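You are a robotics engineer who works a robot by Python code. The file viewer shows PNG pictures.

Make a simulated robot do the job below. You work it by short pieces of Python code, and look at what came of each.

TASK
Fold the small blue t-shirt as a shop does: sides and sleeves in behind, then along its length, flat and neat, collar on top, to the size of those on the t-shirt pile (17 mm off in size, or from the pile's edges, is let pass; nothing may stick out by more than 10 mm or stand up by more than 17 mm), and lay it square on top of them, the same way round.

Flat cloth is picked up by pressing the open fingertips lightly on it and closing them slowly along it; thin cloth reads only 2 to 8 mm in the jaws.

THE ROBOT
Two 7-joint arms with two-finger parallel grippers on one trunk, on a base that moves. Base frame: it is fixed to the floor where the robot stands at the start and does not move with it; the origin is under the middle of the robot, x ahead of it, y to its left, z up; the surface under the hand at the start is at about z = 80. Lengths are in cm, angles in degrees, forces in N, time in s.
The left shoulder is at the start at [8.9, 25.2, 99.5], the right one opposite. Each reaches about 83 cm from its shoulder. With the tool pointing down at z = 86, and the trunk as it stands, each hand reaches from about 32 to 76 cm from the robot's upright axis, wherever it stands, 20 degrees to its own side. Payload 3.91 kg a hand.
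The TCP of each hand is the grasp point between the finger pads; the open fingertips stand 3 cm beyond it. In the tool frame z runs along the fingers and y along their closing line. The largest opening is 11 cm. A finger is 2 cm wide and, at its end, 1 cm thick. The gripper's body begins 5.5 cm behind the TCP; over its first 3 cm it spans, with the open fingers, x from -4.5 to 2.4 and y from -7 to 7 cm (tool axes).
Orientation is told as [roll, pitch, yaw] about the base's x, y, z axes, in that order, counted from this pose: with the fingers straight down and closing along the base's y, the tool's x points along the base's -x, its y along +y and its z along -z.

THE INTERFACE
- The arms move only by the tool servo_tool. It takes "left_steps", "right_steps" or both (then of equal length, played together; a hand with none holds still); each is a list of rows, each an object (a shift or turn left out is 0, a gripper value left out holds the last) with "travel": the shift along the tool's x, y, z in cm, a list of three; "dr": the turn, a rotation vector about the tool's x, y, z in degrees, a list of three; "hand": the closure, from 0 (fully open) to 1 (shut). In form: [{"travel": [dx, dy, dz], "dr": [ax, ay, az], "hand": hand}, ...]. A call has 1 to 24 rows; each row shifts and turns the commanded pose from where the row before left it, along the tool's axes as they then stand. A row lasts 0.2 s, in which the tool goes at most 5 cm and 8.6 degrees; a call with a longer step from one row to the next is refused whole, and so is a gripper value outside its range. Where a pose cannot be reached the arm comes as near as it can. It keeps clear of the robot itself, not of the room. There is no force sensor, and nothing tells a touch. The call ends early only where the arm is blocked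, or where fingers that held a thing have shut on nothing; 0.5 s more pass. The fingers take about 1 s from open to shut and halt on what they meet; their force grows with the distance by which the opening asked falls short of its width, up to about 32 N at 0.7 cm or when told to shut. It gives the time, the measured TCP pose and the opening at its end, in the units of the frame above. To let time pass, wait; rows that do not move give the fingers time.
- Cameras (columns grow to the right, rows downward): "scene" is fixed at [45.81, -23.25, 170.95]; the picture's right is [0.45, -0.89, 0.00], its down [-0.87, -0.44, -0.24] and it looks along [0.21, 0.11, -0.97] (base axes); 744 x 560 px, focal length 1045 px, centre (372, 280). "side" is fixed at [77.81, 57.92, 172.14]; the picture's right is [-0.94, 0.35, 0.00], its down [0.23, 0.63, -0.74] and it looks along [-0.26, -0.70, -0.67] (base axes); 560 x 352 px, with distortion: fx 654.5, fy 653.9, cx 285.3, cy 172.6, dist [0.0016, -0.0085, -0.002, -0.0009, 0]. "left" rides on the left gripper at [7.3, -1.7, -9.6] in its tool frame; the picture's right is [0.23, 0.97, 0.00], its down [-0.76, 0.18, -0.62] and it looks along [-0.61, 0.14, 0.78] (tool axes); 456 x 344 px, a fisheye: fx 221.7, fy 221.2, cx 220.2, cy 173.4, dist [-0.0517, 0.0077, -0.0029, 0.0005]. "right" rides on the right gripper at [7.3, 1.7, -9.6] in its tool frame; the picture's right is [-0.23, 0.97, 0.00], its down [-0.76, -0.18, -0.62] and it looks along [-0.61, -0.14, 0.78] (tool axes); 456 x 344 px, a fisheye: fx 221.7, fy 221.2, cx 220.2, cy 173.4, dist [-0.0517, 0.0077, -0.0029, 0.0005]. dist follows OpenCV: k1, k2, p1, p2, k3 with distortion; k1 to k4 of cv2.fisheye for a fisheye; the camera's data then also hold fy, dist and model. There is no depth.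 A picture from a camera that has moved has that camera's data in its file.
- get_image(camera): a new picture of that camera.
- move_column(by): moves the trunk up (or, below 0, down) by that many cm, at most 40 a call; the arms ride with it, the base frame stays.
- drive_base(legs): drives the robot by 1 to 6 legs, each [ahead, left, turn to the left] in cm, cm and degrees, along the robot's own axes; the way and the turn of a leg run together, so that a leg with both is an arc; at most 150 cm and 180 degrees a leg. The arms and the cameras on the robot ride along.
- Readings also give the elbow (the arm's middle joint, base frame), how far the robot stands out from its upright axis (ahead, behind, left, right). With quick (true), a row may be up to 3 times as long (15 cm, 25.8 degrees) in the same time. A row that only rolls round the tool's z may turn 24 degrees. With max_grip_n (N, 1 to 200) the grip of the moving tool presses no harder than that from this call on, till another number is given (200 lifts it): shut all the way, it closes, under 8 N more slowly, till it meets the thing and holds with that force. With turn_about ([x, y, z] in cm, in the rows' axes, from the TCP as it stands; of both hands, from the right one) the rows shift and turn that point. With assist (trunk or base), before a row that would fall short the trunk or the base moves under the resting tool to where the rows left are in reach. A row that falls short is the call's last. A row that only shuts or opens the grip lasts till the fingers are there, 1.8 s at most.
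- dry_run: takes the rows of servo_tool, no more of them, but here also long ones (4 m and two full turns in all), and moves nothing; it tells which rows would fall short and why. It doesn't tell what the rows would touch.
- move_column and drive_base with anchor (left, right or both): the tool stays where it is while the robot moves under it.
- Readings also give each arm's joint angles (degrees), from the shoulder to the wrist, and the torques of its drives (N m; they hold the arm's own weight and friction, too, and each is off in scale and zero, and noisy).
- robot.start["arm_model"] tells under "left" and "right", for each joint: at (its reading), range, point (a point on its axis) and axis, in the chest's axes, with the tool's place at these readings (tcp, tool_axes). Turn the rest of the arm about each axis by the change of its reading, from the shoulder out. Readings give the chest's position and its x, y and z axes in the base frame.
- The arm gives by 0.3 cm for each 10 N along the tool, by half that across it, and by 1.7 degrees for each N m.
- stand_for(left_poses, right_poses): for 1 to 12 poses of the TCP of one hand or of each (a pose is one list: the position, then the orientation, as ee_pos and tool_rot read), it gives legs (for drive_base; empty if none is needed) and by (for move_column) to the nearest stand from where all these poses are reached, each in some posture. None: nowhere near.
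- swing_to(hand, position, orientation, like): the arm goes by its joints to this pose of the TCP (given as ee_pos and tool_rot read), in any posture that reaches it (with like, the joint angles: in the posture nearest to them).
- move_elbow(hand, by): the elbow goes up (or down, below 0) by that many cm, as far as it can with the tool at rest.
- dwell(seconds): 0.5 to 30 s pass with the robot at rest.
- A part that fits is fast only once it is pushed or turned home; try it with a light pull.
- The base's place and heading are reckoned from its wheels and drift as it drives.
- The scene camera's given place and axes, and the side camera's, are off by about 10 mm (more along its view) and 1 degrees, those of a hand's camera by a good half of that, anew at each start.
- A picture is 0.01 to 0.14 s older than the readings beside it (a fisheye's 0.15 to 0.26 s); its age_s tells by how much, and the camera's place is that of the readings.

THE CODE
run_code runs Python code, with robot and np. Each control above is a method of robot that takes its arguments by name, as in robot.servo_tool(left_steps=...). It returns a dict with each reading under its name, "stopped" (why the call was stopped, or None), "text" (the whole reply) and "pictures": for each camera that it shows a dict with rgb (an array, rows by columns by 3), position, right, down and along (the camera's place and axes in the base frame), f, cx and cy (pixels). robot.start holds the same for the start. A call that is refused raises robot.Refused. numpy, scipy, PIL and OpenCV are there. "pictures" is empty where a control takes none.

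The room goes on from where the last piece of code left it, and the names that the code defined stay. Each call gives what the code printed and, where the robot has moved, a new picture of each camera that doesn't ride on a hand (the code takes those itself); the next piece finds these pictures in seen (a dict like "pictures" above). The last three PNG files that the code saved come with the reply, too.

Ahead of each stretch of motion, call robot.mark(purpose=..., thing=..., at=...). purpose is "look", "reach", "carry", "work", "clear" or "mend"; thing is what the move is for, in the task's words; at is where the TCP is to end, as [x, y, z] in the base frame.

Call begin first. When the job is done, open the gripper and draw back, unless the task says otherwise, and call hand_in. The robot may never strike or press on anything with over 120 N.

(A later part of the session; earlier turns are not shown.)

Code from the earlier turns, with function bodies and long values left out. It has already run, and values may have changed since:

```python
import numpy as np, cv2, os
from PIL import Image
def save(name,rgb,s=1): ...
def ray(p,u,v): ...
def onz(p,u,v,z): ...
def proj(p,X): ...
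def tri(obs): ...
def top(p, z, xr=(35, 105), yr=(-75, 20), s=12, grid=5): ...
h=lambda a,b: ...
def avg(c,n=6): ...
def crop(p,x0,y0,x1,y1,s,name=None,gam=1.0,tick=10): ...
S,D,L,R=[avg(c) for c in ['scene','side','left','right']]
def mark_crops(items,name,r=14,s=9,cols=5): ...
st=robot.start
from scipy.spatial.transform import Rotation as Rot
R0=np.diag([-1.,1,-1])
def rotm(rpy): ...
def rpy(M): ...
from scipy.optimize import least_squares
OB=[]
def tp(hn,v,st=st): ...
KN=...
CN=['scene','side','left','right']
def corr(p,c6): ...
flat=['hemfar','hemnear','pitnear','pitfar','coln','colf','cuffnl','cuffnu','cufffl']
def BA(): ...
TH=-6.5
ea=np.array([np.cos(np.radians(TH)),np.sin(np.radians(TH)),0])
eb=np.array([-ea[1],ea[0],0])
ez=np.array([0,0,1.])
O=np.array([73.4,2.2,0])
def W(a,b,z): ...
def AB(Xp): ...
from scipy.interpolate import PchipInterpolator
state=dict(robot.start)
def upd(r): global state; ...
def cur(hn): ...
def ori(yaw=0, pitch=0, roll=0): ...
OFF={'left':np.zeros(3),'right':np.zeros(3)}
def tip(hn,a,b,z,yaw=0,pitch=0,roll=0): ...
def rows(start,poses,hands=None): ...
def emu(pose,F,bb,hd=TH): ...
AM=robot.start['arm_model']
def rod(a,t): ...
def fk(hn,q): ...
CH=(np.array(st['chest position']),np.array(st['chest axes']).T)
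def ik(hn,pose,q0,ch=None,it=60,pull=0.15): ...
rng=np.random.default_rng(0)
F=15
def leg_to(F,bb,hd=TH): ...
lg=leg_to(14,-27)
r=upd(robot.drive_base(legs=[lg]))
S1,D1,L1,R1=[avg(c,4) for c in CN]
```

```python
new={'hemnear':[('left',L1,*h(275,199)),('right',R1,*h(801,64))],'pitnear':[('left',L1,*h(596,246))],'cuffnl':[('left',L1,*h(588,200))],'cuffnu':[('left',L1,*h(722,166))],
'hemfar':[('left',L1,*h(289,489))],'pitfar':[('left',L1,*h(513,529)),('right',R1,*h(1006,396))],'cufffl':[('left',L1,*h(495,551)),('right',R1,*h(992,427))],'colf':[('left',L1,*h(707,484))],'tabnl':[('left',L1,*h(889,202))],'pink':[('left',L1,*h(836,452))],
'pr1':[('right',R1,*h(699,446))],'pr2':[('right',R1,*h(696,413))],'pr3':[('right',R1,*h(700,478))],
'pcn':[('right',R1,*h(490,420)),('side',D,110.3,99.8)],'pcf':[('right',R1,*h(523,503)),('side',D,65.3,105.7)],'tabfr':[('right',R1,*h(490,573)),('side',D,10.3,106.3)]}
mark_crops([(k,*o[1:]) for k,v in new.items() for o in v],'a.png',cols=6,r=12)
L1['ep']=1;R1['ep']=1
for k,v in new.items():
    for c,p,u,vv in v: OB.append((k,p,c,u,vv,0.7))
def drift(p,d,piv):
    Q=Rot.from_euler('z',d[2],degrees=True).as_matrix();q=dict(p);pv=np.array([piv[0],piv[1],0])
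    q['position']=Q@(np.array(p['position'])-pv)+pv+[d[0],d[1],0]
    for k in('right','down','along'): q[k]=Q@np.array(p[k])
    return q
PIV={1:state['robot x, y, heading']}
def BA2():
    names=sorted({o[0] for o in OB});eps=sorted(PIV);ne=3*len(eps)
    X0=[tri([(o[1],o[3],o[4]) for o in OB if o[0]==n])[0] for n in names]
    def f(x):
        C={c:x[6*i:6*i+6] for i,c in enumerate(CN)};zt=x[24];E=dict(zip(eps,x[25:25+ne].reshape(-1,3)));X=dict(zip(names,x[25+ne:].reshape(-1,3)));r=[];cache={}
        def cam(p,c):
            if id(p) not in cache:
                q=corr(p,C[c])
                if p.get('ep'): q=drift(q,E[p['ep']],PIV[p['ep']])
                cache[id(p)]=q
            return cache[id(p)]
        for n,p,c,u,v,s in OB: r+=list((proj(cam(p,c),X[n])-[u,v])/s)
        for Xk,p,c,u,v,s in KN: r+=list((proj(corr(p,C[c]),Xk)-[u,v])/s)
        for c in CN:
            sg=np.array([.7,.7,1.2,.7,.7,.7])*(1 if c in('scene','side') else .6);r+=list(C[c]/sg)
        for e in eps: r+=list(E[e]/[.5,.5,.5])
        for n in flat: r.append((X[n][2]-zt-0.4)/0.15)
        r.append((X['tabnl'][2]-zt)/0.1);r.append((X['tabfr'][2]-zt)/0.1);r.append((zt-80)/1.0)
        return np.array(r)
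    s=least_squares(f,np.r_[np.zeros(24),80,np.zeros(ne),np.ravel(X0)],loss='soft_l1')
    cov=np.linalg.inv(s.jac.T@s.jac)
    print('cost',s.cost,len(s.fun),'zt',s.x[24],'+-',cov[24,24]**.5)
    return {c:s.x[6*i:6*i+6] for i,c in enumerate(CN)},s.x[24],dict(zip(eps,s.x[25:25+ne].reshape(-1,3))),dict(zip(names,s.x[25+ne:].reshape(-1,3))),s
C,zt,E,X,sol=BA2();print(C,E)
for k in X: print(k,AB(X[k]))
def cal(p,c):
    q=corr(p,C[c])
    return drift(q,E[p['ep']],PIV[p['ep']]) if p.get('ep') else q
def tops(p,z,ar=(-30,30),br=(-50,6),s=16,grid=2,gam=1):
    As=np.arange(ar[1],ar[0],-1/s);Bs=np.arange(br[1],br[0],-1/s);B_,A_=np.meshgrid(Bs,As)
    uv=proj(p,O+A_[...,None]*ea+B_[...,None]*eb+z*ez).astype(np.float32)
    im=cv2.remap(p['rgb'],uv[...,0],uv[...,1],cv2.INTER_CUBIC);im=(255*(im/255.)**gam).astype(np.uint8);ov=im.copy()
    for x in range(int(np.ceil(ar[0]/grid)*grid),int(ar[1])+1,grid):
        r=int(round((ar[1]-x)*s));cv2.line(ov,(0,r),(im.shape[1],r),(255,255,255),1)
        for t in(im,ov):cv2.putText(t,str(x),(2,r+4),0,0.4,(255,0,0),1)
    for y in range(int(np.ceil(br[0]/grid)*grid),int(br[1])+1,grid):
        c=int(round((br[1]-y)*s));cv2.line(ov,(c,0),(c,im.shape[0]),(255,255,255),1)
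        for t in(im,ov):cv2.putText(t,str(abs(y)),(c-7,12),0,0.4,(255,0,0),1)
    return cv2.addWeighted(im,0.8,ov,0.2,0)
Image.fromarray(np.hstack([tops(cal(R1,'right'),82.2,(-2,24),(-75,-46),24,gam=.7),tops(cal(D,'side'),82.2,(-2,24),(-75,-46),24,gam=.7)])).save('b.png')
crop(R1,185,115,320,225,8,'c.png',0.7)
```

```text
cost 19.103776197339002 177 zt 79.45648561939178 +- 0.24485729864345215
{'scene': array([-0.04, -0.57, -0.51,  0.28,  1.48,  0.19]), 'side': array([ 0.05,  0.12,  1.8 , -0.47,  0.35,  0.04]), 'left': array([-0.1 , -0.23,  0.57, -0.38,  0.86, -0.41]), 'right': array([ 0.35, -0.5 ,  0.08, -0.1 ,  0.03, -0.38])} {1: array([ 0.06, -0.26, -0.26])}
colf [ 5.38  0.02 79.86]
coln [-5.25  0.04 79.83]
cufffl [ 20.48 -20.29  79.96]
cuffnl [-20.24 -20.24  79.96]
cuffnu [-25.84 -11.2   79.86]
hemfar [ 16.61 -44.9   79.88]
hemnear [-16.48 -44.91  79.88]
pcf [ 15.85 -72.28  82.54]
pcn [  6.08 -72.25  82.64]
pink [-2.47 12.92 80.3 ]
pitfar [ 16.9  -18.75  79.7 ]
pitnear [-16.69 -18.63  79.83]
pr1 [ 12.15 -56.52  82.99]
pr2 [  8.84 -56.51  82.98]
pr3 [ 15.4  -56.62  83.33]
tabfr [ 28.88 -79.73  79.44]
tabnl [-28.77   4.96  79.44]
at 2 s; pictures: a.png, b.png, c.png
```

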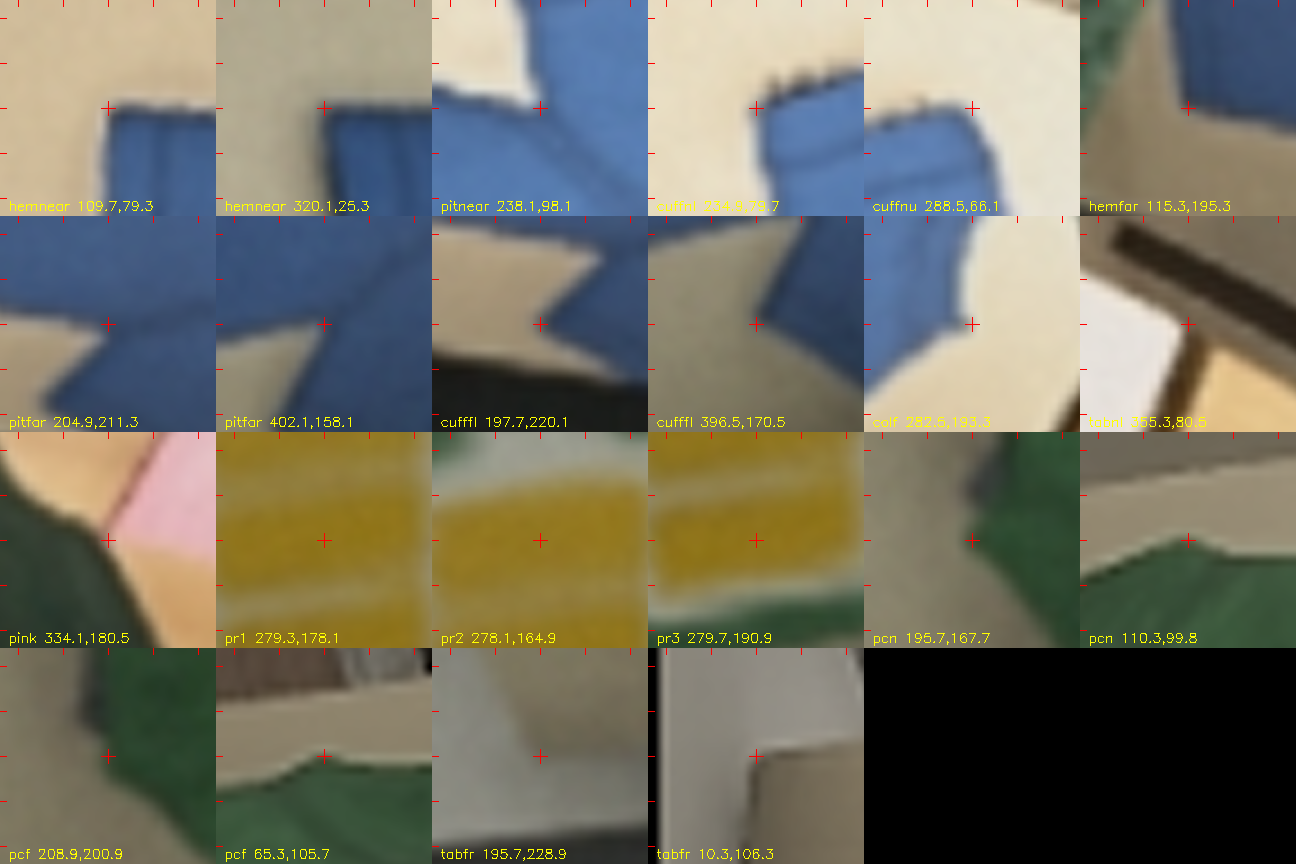

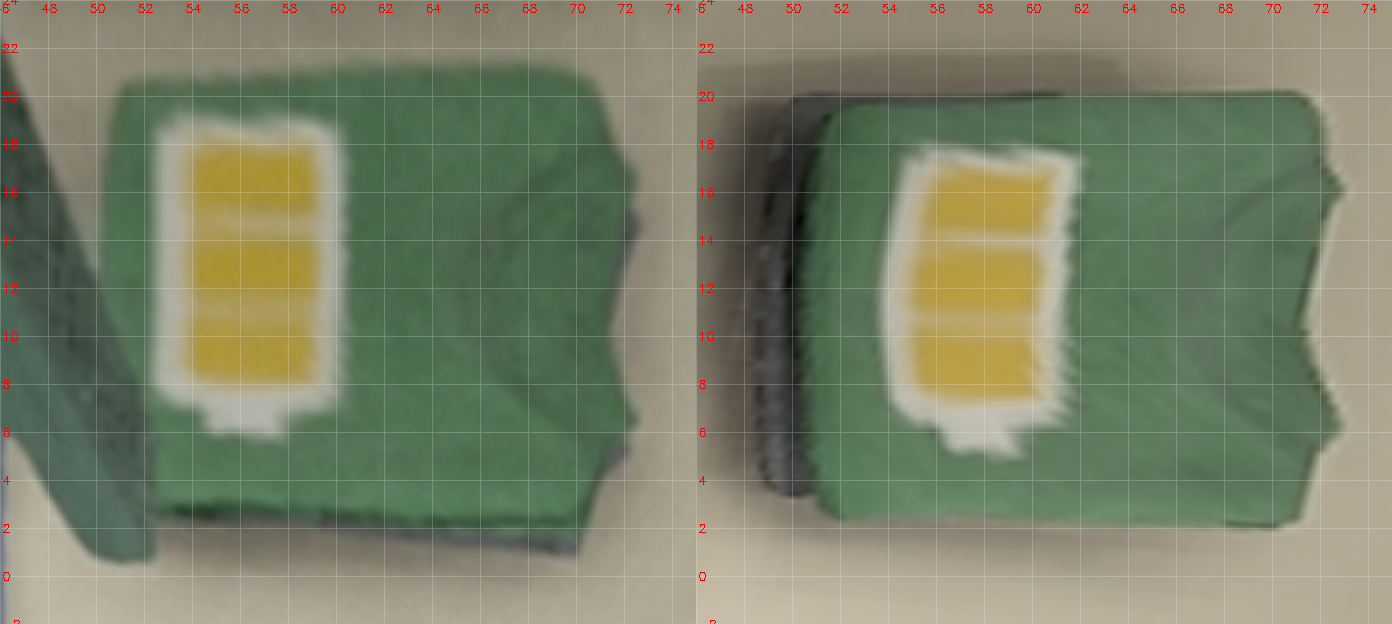

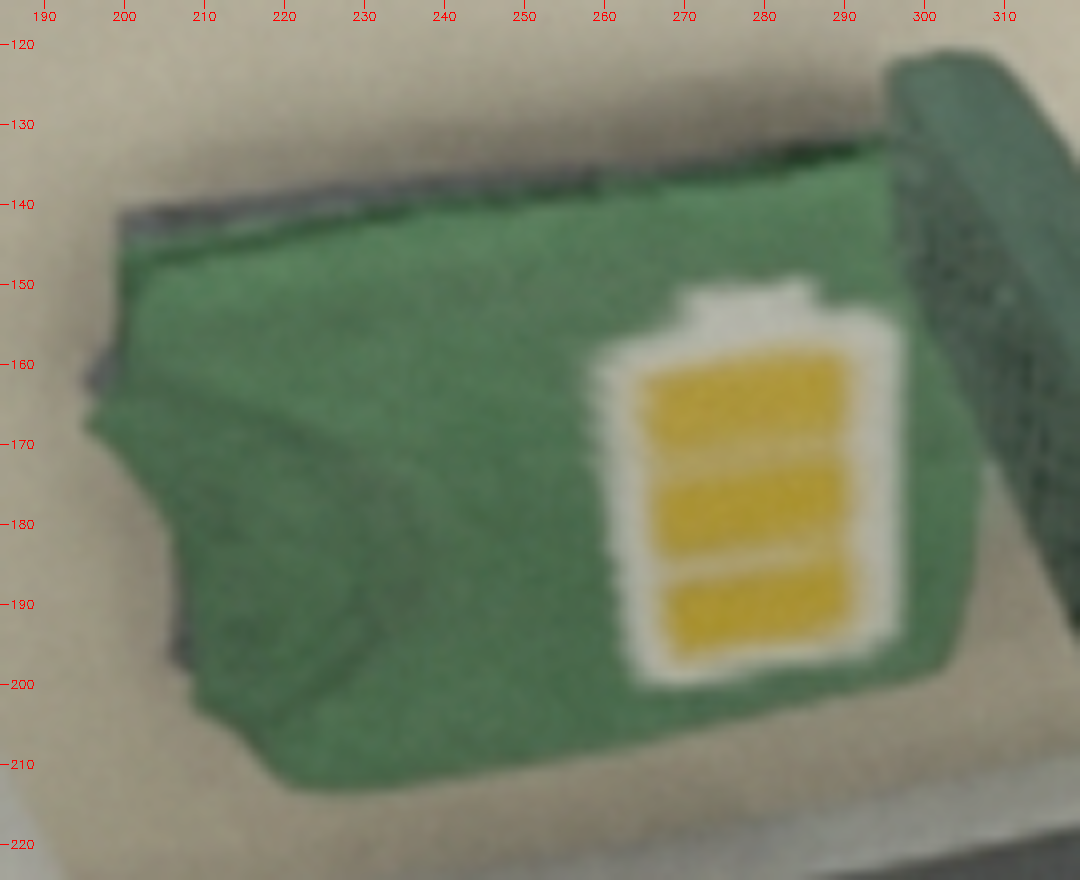

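```python
for hn in OFF: OFF[hn]=np.array([-0.04,0.46,0])
def path(hn,keys,ns,start=None,smooth=True):
    """keys: tip poses (a,b,z,yaw,pitch,roll) ; ns: rows per leg. Smooth curve from the present pose through them."""
    p0,M0=start or cur(hn);t0=AB(p0+3*M0[:,2]-OFF[hn]);e=rpy(M0)
    K=np.array([list(t0)+[e[2]-TH,e[1],e[0]]]+[list(k)+[0]*(6-len(k)) for k in keys],float)
    K[0,3]+=360*np.round((K[1,3]-K[0,3])/360)
    T=np.r_[0,np.cumsum(ns)];tt=np.arange(1,T[-1]+1)
    V=PchipInterpolator(T,K)(tt) if smooth and len(T)>2 else np.array([np.interp(tt,T,K[:,j]) for j in range(6)]).T
    return [tip(hn,*v) for v in V]
def hv(op): return 1-op/11.
def show():
    for hn in('left','right'):
        p,M=cur(hn);e=rpy(M)
        print(hn,'tip',AB(p+3*M[:,2]-OFF[hn]),'yaw,pitch,roll',np.array([e[2]-TH,e[1],e[0]]),'open',state[hn+'_opening'],'q',state[hn+'_joint angles'],'tq',state[hn+'_joint torques'])
    print('t',state['time'],'stopped',state['stopped'],'chest',state['chest position'])
def go(Lp=None,Rp=None,Lh=None,Rh=None,dry=False,**kw):
    a={}
    if Lp is not None: a['left_steps']=rows(cur('left'),Lp,Lh)
    if Rp is not None: a['right_steps']=rows(cur('right'),Rp,Rh)
    if dry:
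        t=robot.dry_run(**a)['text'];print(t);return t
    r=upd(robot.servo_tool(**a,**kw));show();return r
p,M=tip('right',-16,-42.3,90)
robot.mark(purpose='reach',thing='near hem corner of the blue t-shirt',at=[float(v) for v in p])
r=upd(robot.swing_to(hand='right',position=[float(v) for v in p],orientation=[float(v) for v in rpy(M)],like=[136,40,-96,125,96,-86,85]));print(r['text']);show()
Lp=path('left',[(-22.7,-13.5,93),(-22.7,-12.6,83.5)],[6,4]);Rp=path('right',[(-16,-42.3,83.5)],[10])
go(Lp,Rp,dry=True)
```

```text
time: 7.8
left_ee_pos: [48.29, -18.75, 111.67]
left_tool_rot: [0.1, 0.2, -7.0]
left_opening: 10.99
left_joint angles: [161.7, 17.0, -74.2, 97.4, -50.3, 108.1, -88.5]
left_joint torques: [12.8, 3.03, 4.81, -4.91, 0.09, -0.09, 0.02]
left_elbow: [50.3, 9.9, 119.3]
right_ee_pos: [52.7, -37.6, 92.97]
right_tool_rot: [0.0, 0.0, -6.5]
right_opening: 10.99
right_joint angles: [142.7, 39.9, -86.1, 119.3, 108.5, -96.2, 80.7]
right_joint torques: [13.83, -0.81, 7.3, -1.98, 0.11, 0.07, 0.0]
right_elbow: [41.69, -66.1, 107.7]
trunk travel left (down, up): [-25.4, 26.0]
robot x, y, heading: [12.0, -18.27, -6.6]
stands out: [47.0, 32.0, 39.0, 51.0]
chest position: [19.12, -18.96, 100.76]
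chest axes: [[0.8041, -0.093, -0.5871], [0.1148, 0.9934, 0.0], [0.5833, -0.0674, 0.8095]]
left tip [-22.5  -24.11 108.67] yaw,pitch,roll [-0.5  0.2  0.1] open 10.99 q [161.7, 17.0, -74.2, 97.4, -50.3, 108.1, -88.5] tq [12.8, 3.03, 4.81, -4.91, 0.09, -0.09, 0.02]
right tip [-15.97 -42.34  89.97] yaw,pitch,roll [-0.  0.  0.] open 10.99 q [142.7, 39.9, -86.1, 119.3, 108.5, -96.2, 80.7] tq [13.83, -0.81, 7.3, -1.98, 0.11, 0.07, 0.0]
t 7.8 stopped None chest [19.12, -18.96, 100.76]
every row is in reach
at 8 s; pictures: scene, side
```

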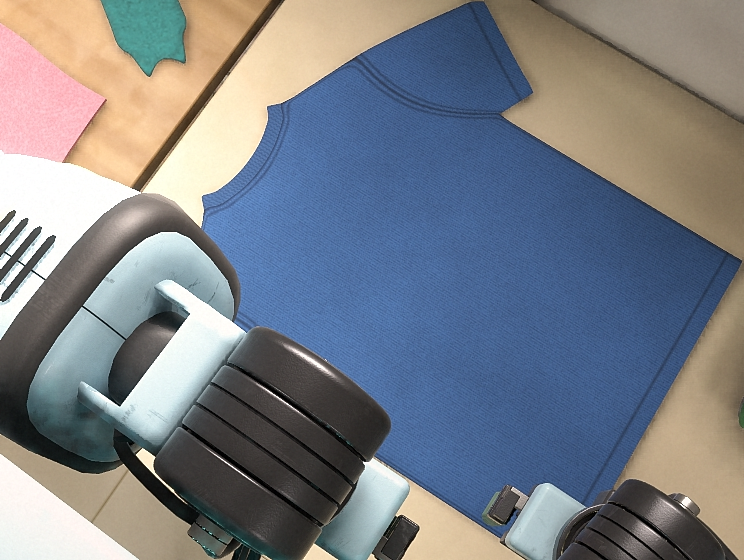

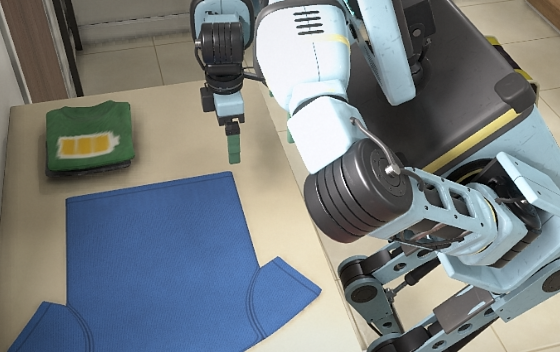

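```python
Lp=path('left',[(-22.7,-13.5,93),(-22.7,-12.6,82)],[6,5]);Rp=path('right',[(-15.8,-41.8,82)],[11])
robot.mark(purpose='reach',thing='near cuff and hem corner of the blue t-shirt',at=[float(v) for v in Lp[-1][0]])
hs=list(np.linspace(0,hv(4.5),8)[1:])+[hv(4.5)]*4
go(Lp,Rp,hs,hs)
EP=1
def hand(c,n=3):
    p=avg(c,n);p['ep']=EP;return p
L2,R2=hand('left'),hand('right');st2=dict(state)
def ovl(p,c,pts,s=2.5):
    im=cv2.resize(p['rgb'],None,fx=s,fy=s,interpolation=cv2.INTER_CUBIC);q=cal(p,c)
    for Xp in pts:
        u,v=(proj(q,Xp)+.5)*s
        if abs(u)<5000 and abs(v)<5000: cv2.drawMarker(im,(int(u),int(v)),(255,0,0),cv2.MARKER_CROSS,10,1)
    return im
Image.fromarray(ovl(L2,'left',[X[k] for k in flat])).save('a.png');Image.fromarray(ovl(R2,'right',[X[k] for k in flat])).save('b.png')
```

```text
left tip [-22.68 -12.62  81.98] yaw,pitch,roll [-0.   0.  -0.2] open 4.44 q [135.3, 43.5, -89.7, 136.8, -80.6, 89.5, -86.6] tq [13.4, 0.29, 6.32, -1.83, 0.15, -0.09, -0.06]
right tip [-15.75 -41.85  82.03] yaw,pitch,roll [0.1 0.1 0.1] open 4.51 q [134.6, 40.0, -91.0, 122.6, 98.0, -90.2, 82.4] tq [13.93, 0.09, 7.42, -0.59, -0.03, 0.09, 0.07]
t 10.4 stopped None chest [19.2, -18.94, 100.61]
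at 10 s; pictures: scene, side, a.png, b.png
```

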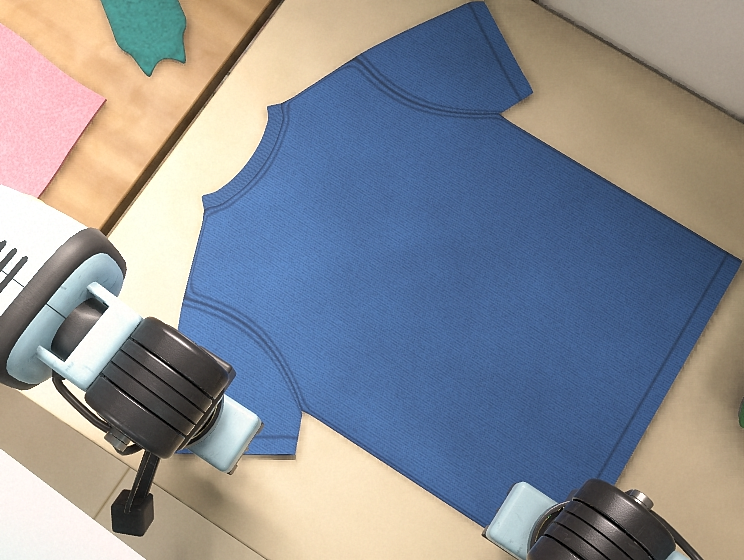

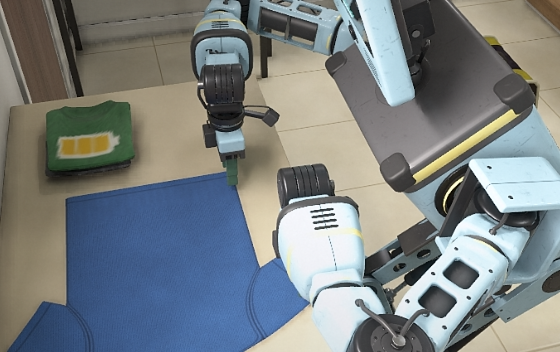

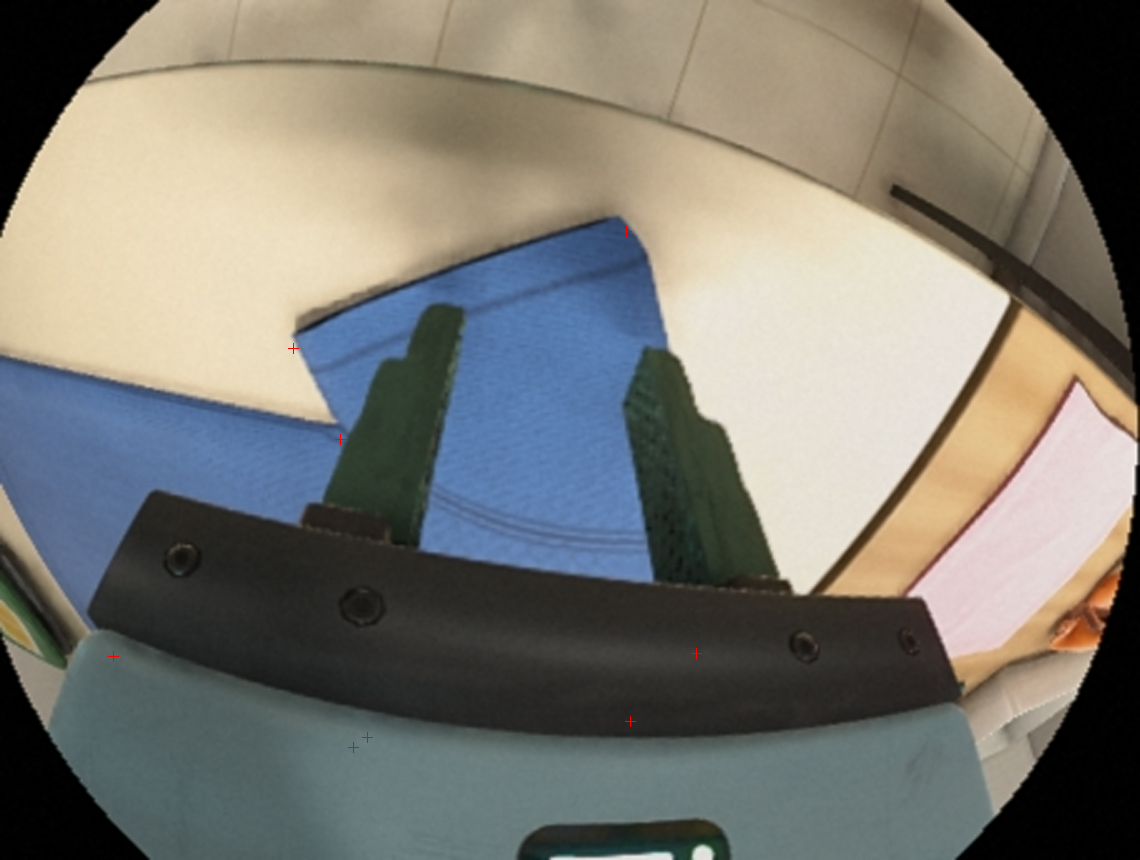

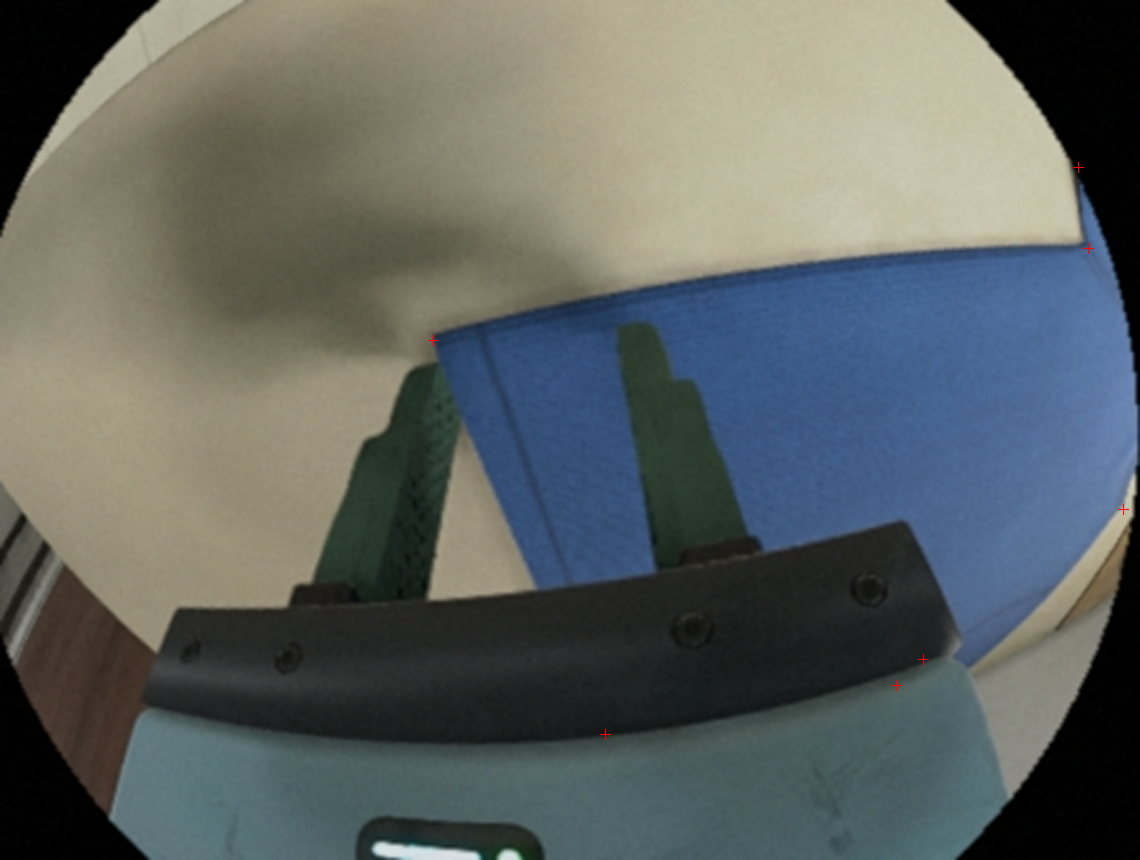

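```python
def fitoff(p,c,pts,sz=0.4):
    q=cal(p,c)
    def f(x):
        w=corr(q,np.r_[0,0,0,x[3:]]);w['position']=q['position']+x[0]*ea+x[1]*eb+x[2]*ez
        return np.r_[np.ravel([(proj(w,Xp)-uv)/1.0 for Xp,uv in pts]),x[:2]/0.6,x[2]/sz,x[3:]/0.3]
    s=least_squares(f,np.zeros(6));print(c,'true-told (a,b,z), rot',s.x,'res',s.fun.round(1));return s.x
dl=fitoff(L2,'left',[(X['cuffnl'],h(293,333)),(X['cuffnu'],h(622,215)),(X['pitnear'],h(338,425)),(X['tabnl'],h(1010,298))])
dr=fitoff(R2,'right',[(X['hemnear'],h(433,335)),(X['pitnear'],h(1084,243))])
for c,p,uvs in(('left',L2,[h(464,308),h(644,348)]),('right',R2,[h(617,325),h(438,363)])):
    q=corr(p,C[c]);pp,M=cur(c)
    for uv in uvs:
        print(c,M.T@(onz(q,*uv,pp[2]-3)-pp))
```

```text
left true-told (a,b,z), rot [ 0.26  0.11  0.44 -0.02  0.21 -0.05] res [ 0.1 -0.  -0.5  0.6  0.1 -0.2  0.9 -0.5  0.4  0.2  1.1 -0.1  0.7 -0.2]
right true-told (a,b,z), rot [ 0.09  0.02  0.21 -0.01  0.01  0.08] res [-0.1 -0.1  0.1  0.2  0.2  0.   0.5 -0.   0.   0.3]
left [ 1.   -2.29  3.01]
left [0.96 2.3  2.99]
right [1.05 2.34 3.01]
right [ 1.01 -2.4   3.  ]
at 10 s; pictures: none, as the robot has not moved
```

```python
OFF['left']=OFF['left']-(0.26*ea+0.11*eb+0.44*ez);OFF['right']=OFF['right']-(0.09*ea+0.02*eb+0.21*ez)
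Lp=path('left',[(-22.6,-12.7,80.3),(-22.6,-12.7,79.45)],[2,3]);Rp=path('right',[(-15.7,-41.8,80.3),(-15.7,-41.8,79.45)],[2,3])
robot.mark(purpose='reach',thing='near cuff and hem corner of the blue t-shirt',at=[float(v) for v in Lp[-1][0]])
go(Lp,Rp)
def two(name='a.png',s=2,box=(90,40,370,260)):
    global Lh_,Rh_
    Lh_,Rh_=hand('left'),hand('right')
    Image.fromarray(np.hstack([crop(p,*box,s,None,0.85,0) for p in(Lh_,Rh_)])).save(name)
two(s=2.6)
```

```text
left tip [-22.6  -12.63  80.42] yaw,pitch,roll [ 0.1 -0.1 -0.4] open 4.4 q [132.5, 43.4, -91.4, 137.3, -84.6, 88.2, -86.0] tq [4.92, -1.11, 0.32, -0.81, -0.08, -0.64, -0.03]
right tip [-15.71 -41.74  80.16] yaw,pitch,roll [ 0.1 -0.5 -0.1] open 4.51 q [133.2, 39.8, -93.6, 123.1, 94.8, -87.9, 83.0] tq [8.48, -1.22, 2.83, 0.17, 0.1, 0.49, 0.11]
t 11.7 stopped None chest [19.02, -18.91, 100.66]
at 12 s; pictures: scene, side, a.png
```

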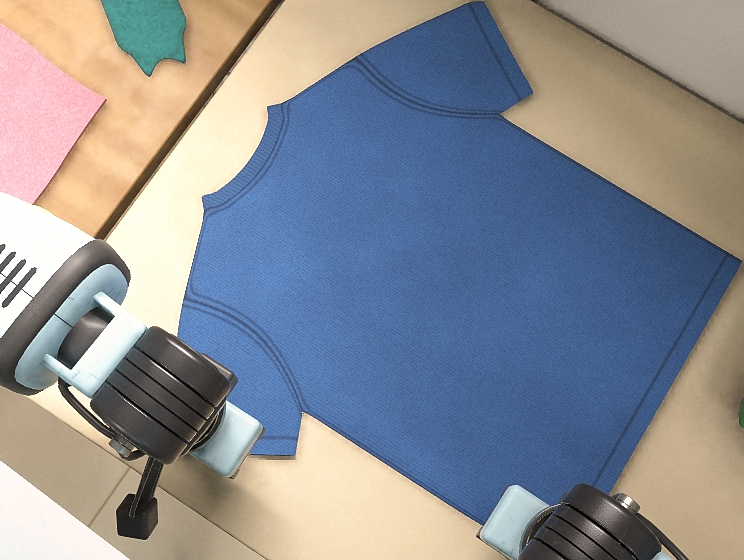

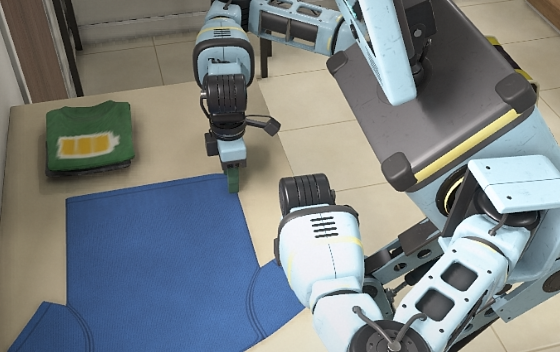

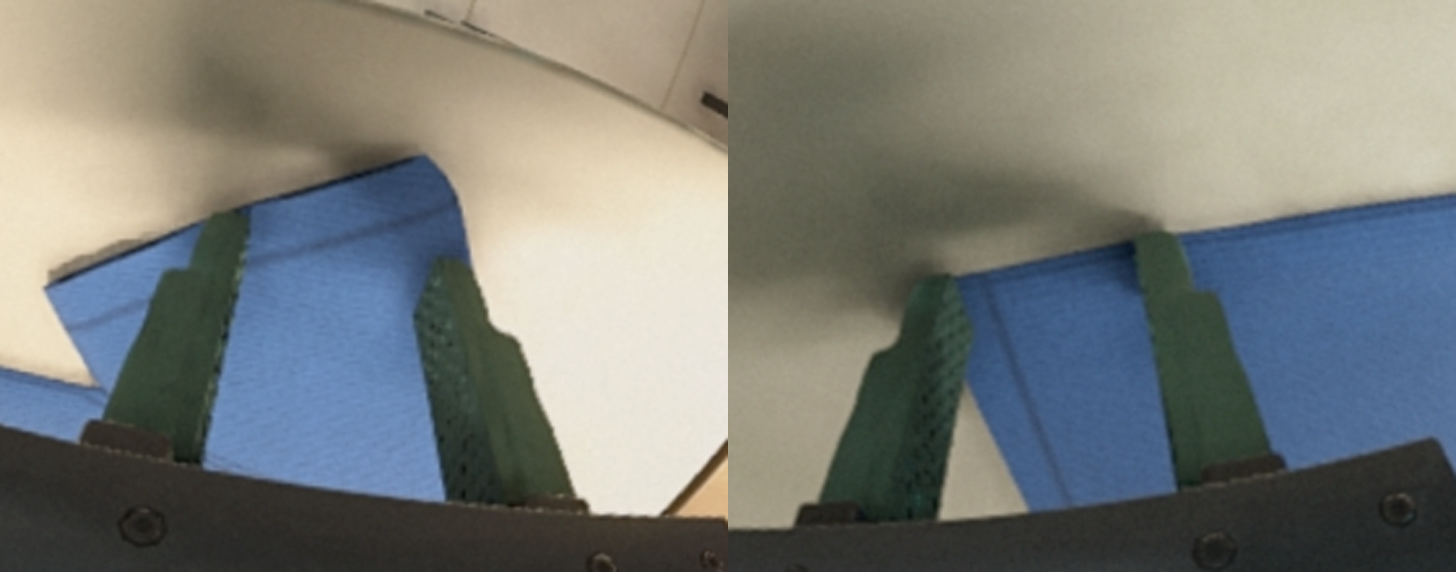

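```python
CMD={'left':Lp[-1],'right':Rp[-1]}
for hn in OFF: OFF[hn][2]=0
def ease(hn,dz):
    p,M=CMD[hn];CMD[hn]=(p+[0,0,dz],M);return [{'travel':[0,0,-dz]}]
r=upd(robot.servo_tool(left_steps=ease('left',0.65),right_steps=ease('right',0.42)));show()
print([CMD[k][0][2]-3 for k in CMD])
```

```text
left tip [-22.59 -12.63  80.01] yaw,pitch,roll [ 0.1  0.1 -0.2] open 4.44 q [132.6, 43.3, -91.2, 137.3, -84.2, 88.5, -85.9] tq [10.63, -1.3, 3.76, -1.14, 0.08, -0.06, 0.1]
right tip [-15.71 -41.73  79.98] yaw,pitch,roll [ 0.1 -0.3 -0.1] open 4.51 q [133.3, 39.8, -93.4, 123.1, 95.1, -88.0, 82.9] tq [11.67, -0.01, 5.65, -0.71, 0.15, 0.23, 0.0]
t 12.3 stopped None chest [19.11, -18.93, 100.62]
[np.float64(79.66), np.float64(79.66000000000003)]
at 12 s; pictures: scene, side
```

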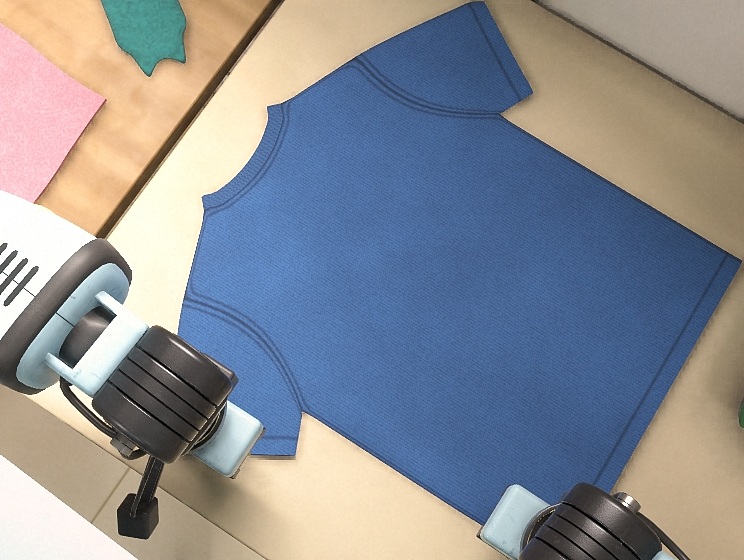

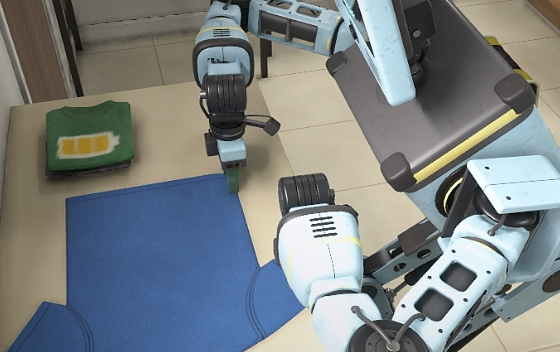

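```python
meas=cur
def path(hn,keys,ns,start=None,smooth=True):
    p0,M0=start or CMD[hn];t0=AB(p0+3*M0[:,2]-OFF[hn]);e=rpy(M0)
    K=np.array([list(t0)+[e[2]-TH,e[1],e[0]]]+[list(k)+[0]*(6-len(k)) for k in keys],float)
    K[0,3]+=360*np.round((K[1,3]-K[0,3])/360)
    T=np.r_[0,np.cumsum(ns)];tt=np.arange(1,T[-1]+1)
    V=PchipInterpolator(T,K)(tt) if smooth and len(T)>2 else np.array([np.interp(tt,T,K[:,j]) for j in range(6)]).T
    return [tip(hn,*v) for v in V]
def go(Lp=None,Rp=None,Lh=None,Rh=None,dry=False,**kw):
    a={}
    if Lp is not None: a['left_steps']=rows(CMD['left'],Lp,Lh)
    if Rp is not None: a['right_steps']=rows(CMD['right'],Rp,Rh)
    if dry:
        t=robot.dry_run(**a)['text'];print(t);return t
    r=upd(robot.servo_tool(**a,**kw))
    if Lp is not None: CMD['left']=Lp[-1]
    if Rp is not None: CMD['right']=Rp[-1]
    show()
    if r['stopped']: print(r['text'])
    return r
def mk(purpose,thing,P): robot.mark(purpose=purpose,thing=thing,at=[float(v) for v in P[-1][0]])
Lp=path('left',[(-21.7,-12.7,79.75)],[9]);Rp=path('right',[(-15.2,-40.4,79.75)],[9])
Lp+=[Lp[-1]]*2;Rp+=[Rp[-1]]*2
hs=[hv(o) for o in (4.0,3.5,3.0,2.5,2.0,1.5,1.0,0.5,0,0,0)]
mk('work','pinch the near cuff and hem corner of the blue t-shirt',Lp)
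go(Lp,Rp,hs,hs);two(s=2.6)
```

```text
left tip [-21.81 -12.78  80.01] yaw,pitch,roll [-0.1  0.2  0.1] open 0.44 q [132.4, 42.8, -91.3, 135.6, -84.3, 88.9, -87.2] tq [11.09, -0.65, 4.06, -2.04, -0.19, 0.07, 0.02]
right tip [-15.17 -40.38  79.98] yaw,pitch,roll [-0.1 -0.3 -0. ] open 0.41 q [133.0, 37.2, -93.2, 121.0, 95.1, -88.0, 83.7] tq [12.9, -0.63, 6.48, -0.6, -0.03, 0.21, 0.05]
t 14.6 stopped None chest [19.1, -18.95, 100.64]
at 15 s; pictures: scene, side, a.png
```

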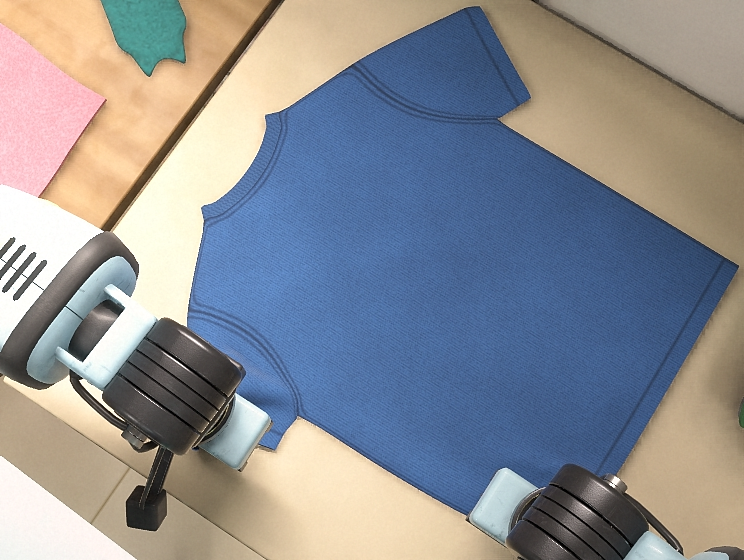

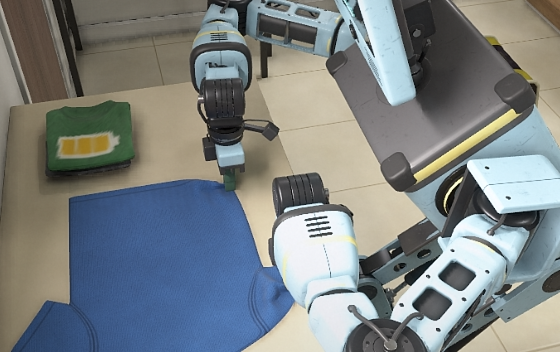

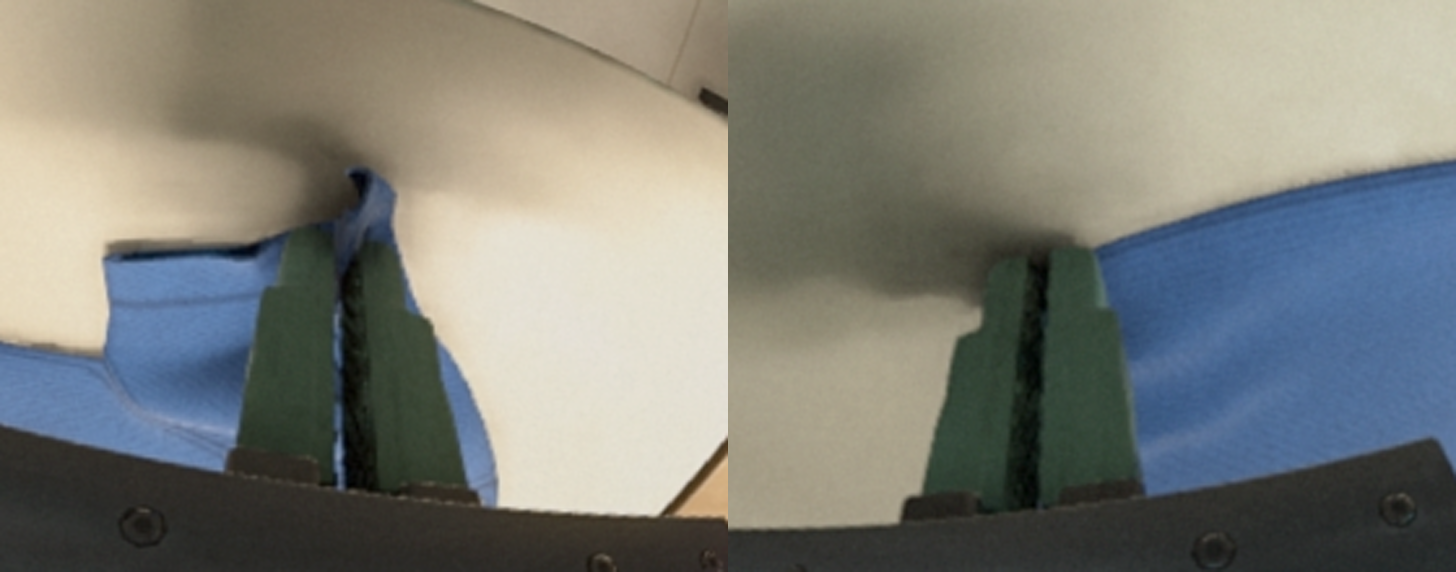

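```python
def views(z=80.0,ar=(-28,30),br=(-50,6),s=12,name='b.png'):
    global Sn,Dn
    Sn,Dn=cal(avg('scene',2),'scene'),cal(avg('side',2),'side')
    Image.fromarray(np.hstack([tops(Sn,z,ar,br,s),tops(Dn,z,ar,br,s)])).save(name)
views(79.86)
for k,uv in dict(hemfar=(738.5,266),pitfar=(497,118.5),cufffl=(530,98),colf=(265,114),coln=(201,206),pitnear=(298,416)).items(): print(k,AB(onz(Sn,*uv,79.86)),AB(X[k]))
crop(Dn,170,150,310,350,5,'c.png')
```

```text
hemfar [ 16.04 -44.87  79.86] [ 16.61 -44.9   79.88]
pitfar [ 16.28 -18.81  79.86] [ 16.9  -18.75  79.7 ]
cufffl [ 19.8  -20.36  79.86] [ 20.48 -20.29  79.96]
colf [ 4.62 -0.27 79.86] [ 5.38  0.02 79.86]
coln [-6.11 -0.48 79.86] [-5.25  0.04 79.83]
pitnear [-17.3  -18.65  79.86] [-16.69 -18.63  79.83]
at 15 s; pictures: b.png, c.png
```

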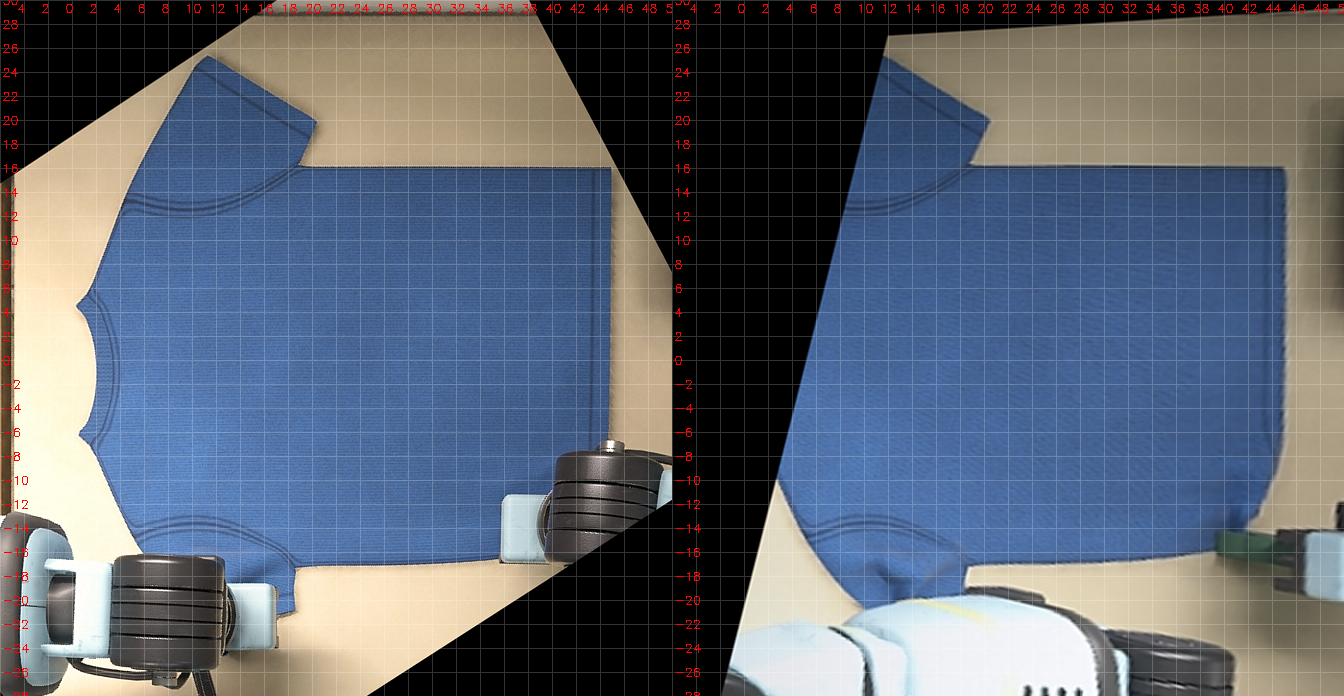

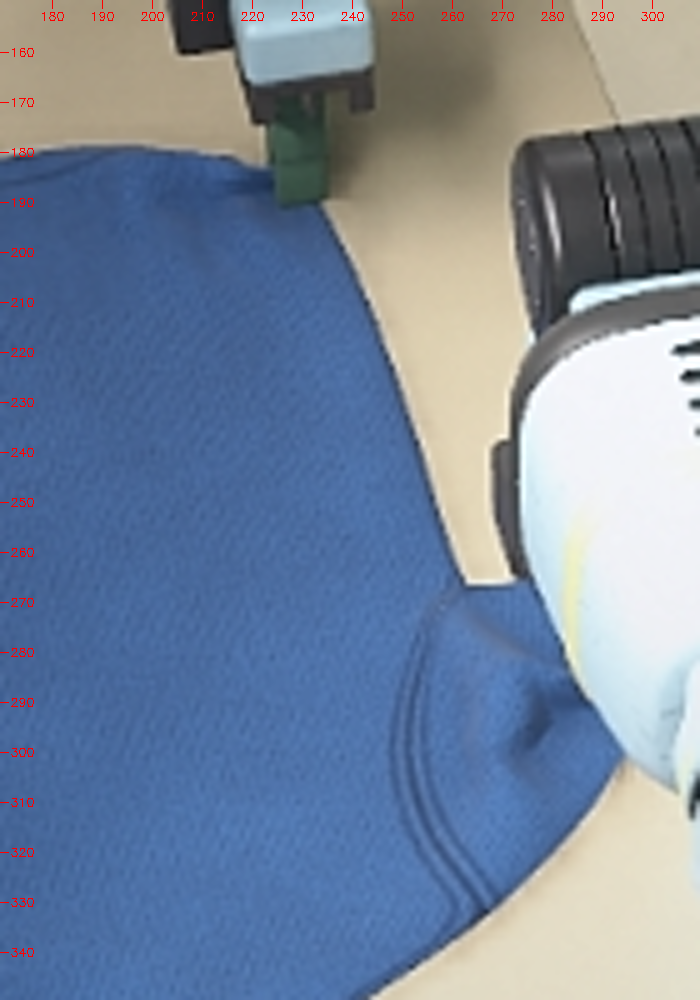

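```python
def arc(hn,hinge,sg,r0,r1,b0,b1,p0,p1,zend,phis,k=0.82,z0=80):
    out=[]
    for ph in phis:
        t=ph/180;r=r0+(r1-r0)*min(1,t*1.3);pit=p0+(p1-p0)*t
        ae=hinge-sg*r*np.cos(np.radians(ph));ze=z0+k*r*np.sin(np.radians(ph))+(zend-z0)*t
        out.append(tip(hn,ae-sg*np.cos(np.radians(pit)),b0+(b1-b0)*t,ze+sg*np.sin(np.radians(pit)),0,pit))
    return out
ph1=[5,13,23,34,46,59,72,85,98,110,121,130]
Lp=arc('left',-9.45,1,11.25,9.8,-12.7,-12.4,0,28,81.2,ph1);Rp=arc('right',-9.45,1,4.75,3.6,-40.4,-40.7,0,42,81.2,ph1,k=0.9)
t=go(Lp,Rp,dry=True)
if 'every row' in t:
    mk('work','fold the near side and sleeve of the blue t-shirt in',Lp)
    go(Lp,Rp);two(s=2.6,box=(60,20,400,260));views(80.2)
```

```text
every row is in reach
left tip [ -4.13 -12.52  87.41] yaw,pitch,roll [ 0.  20.4  0.3] open 0.44 q [139.3, 24.5, -97.0, 74.2, -62.4, 105.2, -128.5] tq [21.04, 0.62, 6.82, -2.15, 0.3, 0.14, 0.02]
right tip [ -7.93 -40.46  83.99] yaw,pitch,roll [-0.1 30.2 -0.2] open 0.41 q [133.2, 22.5, -95.8, 75.1, 121.7, -107.1, 55.7] tq [19.3, 0.42, 7.11, -0.73, 0.29, -0.44, 0.1]
t 17.5 stopped None chest [19.16, -18.94, 100.68]
at 18 s; pictures: scene, side, a.png, b.png
```

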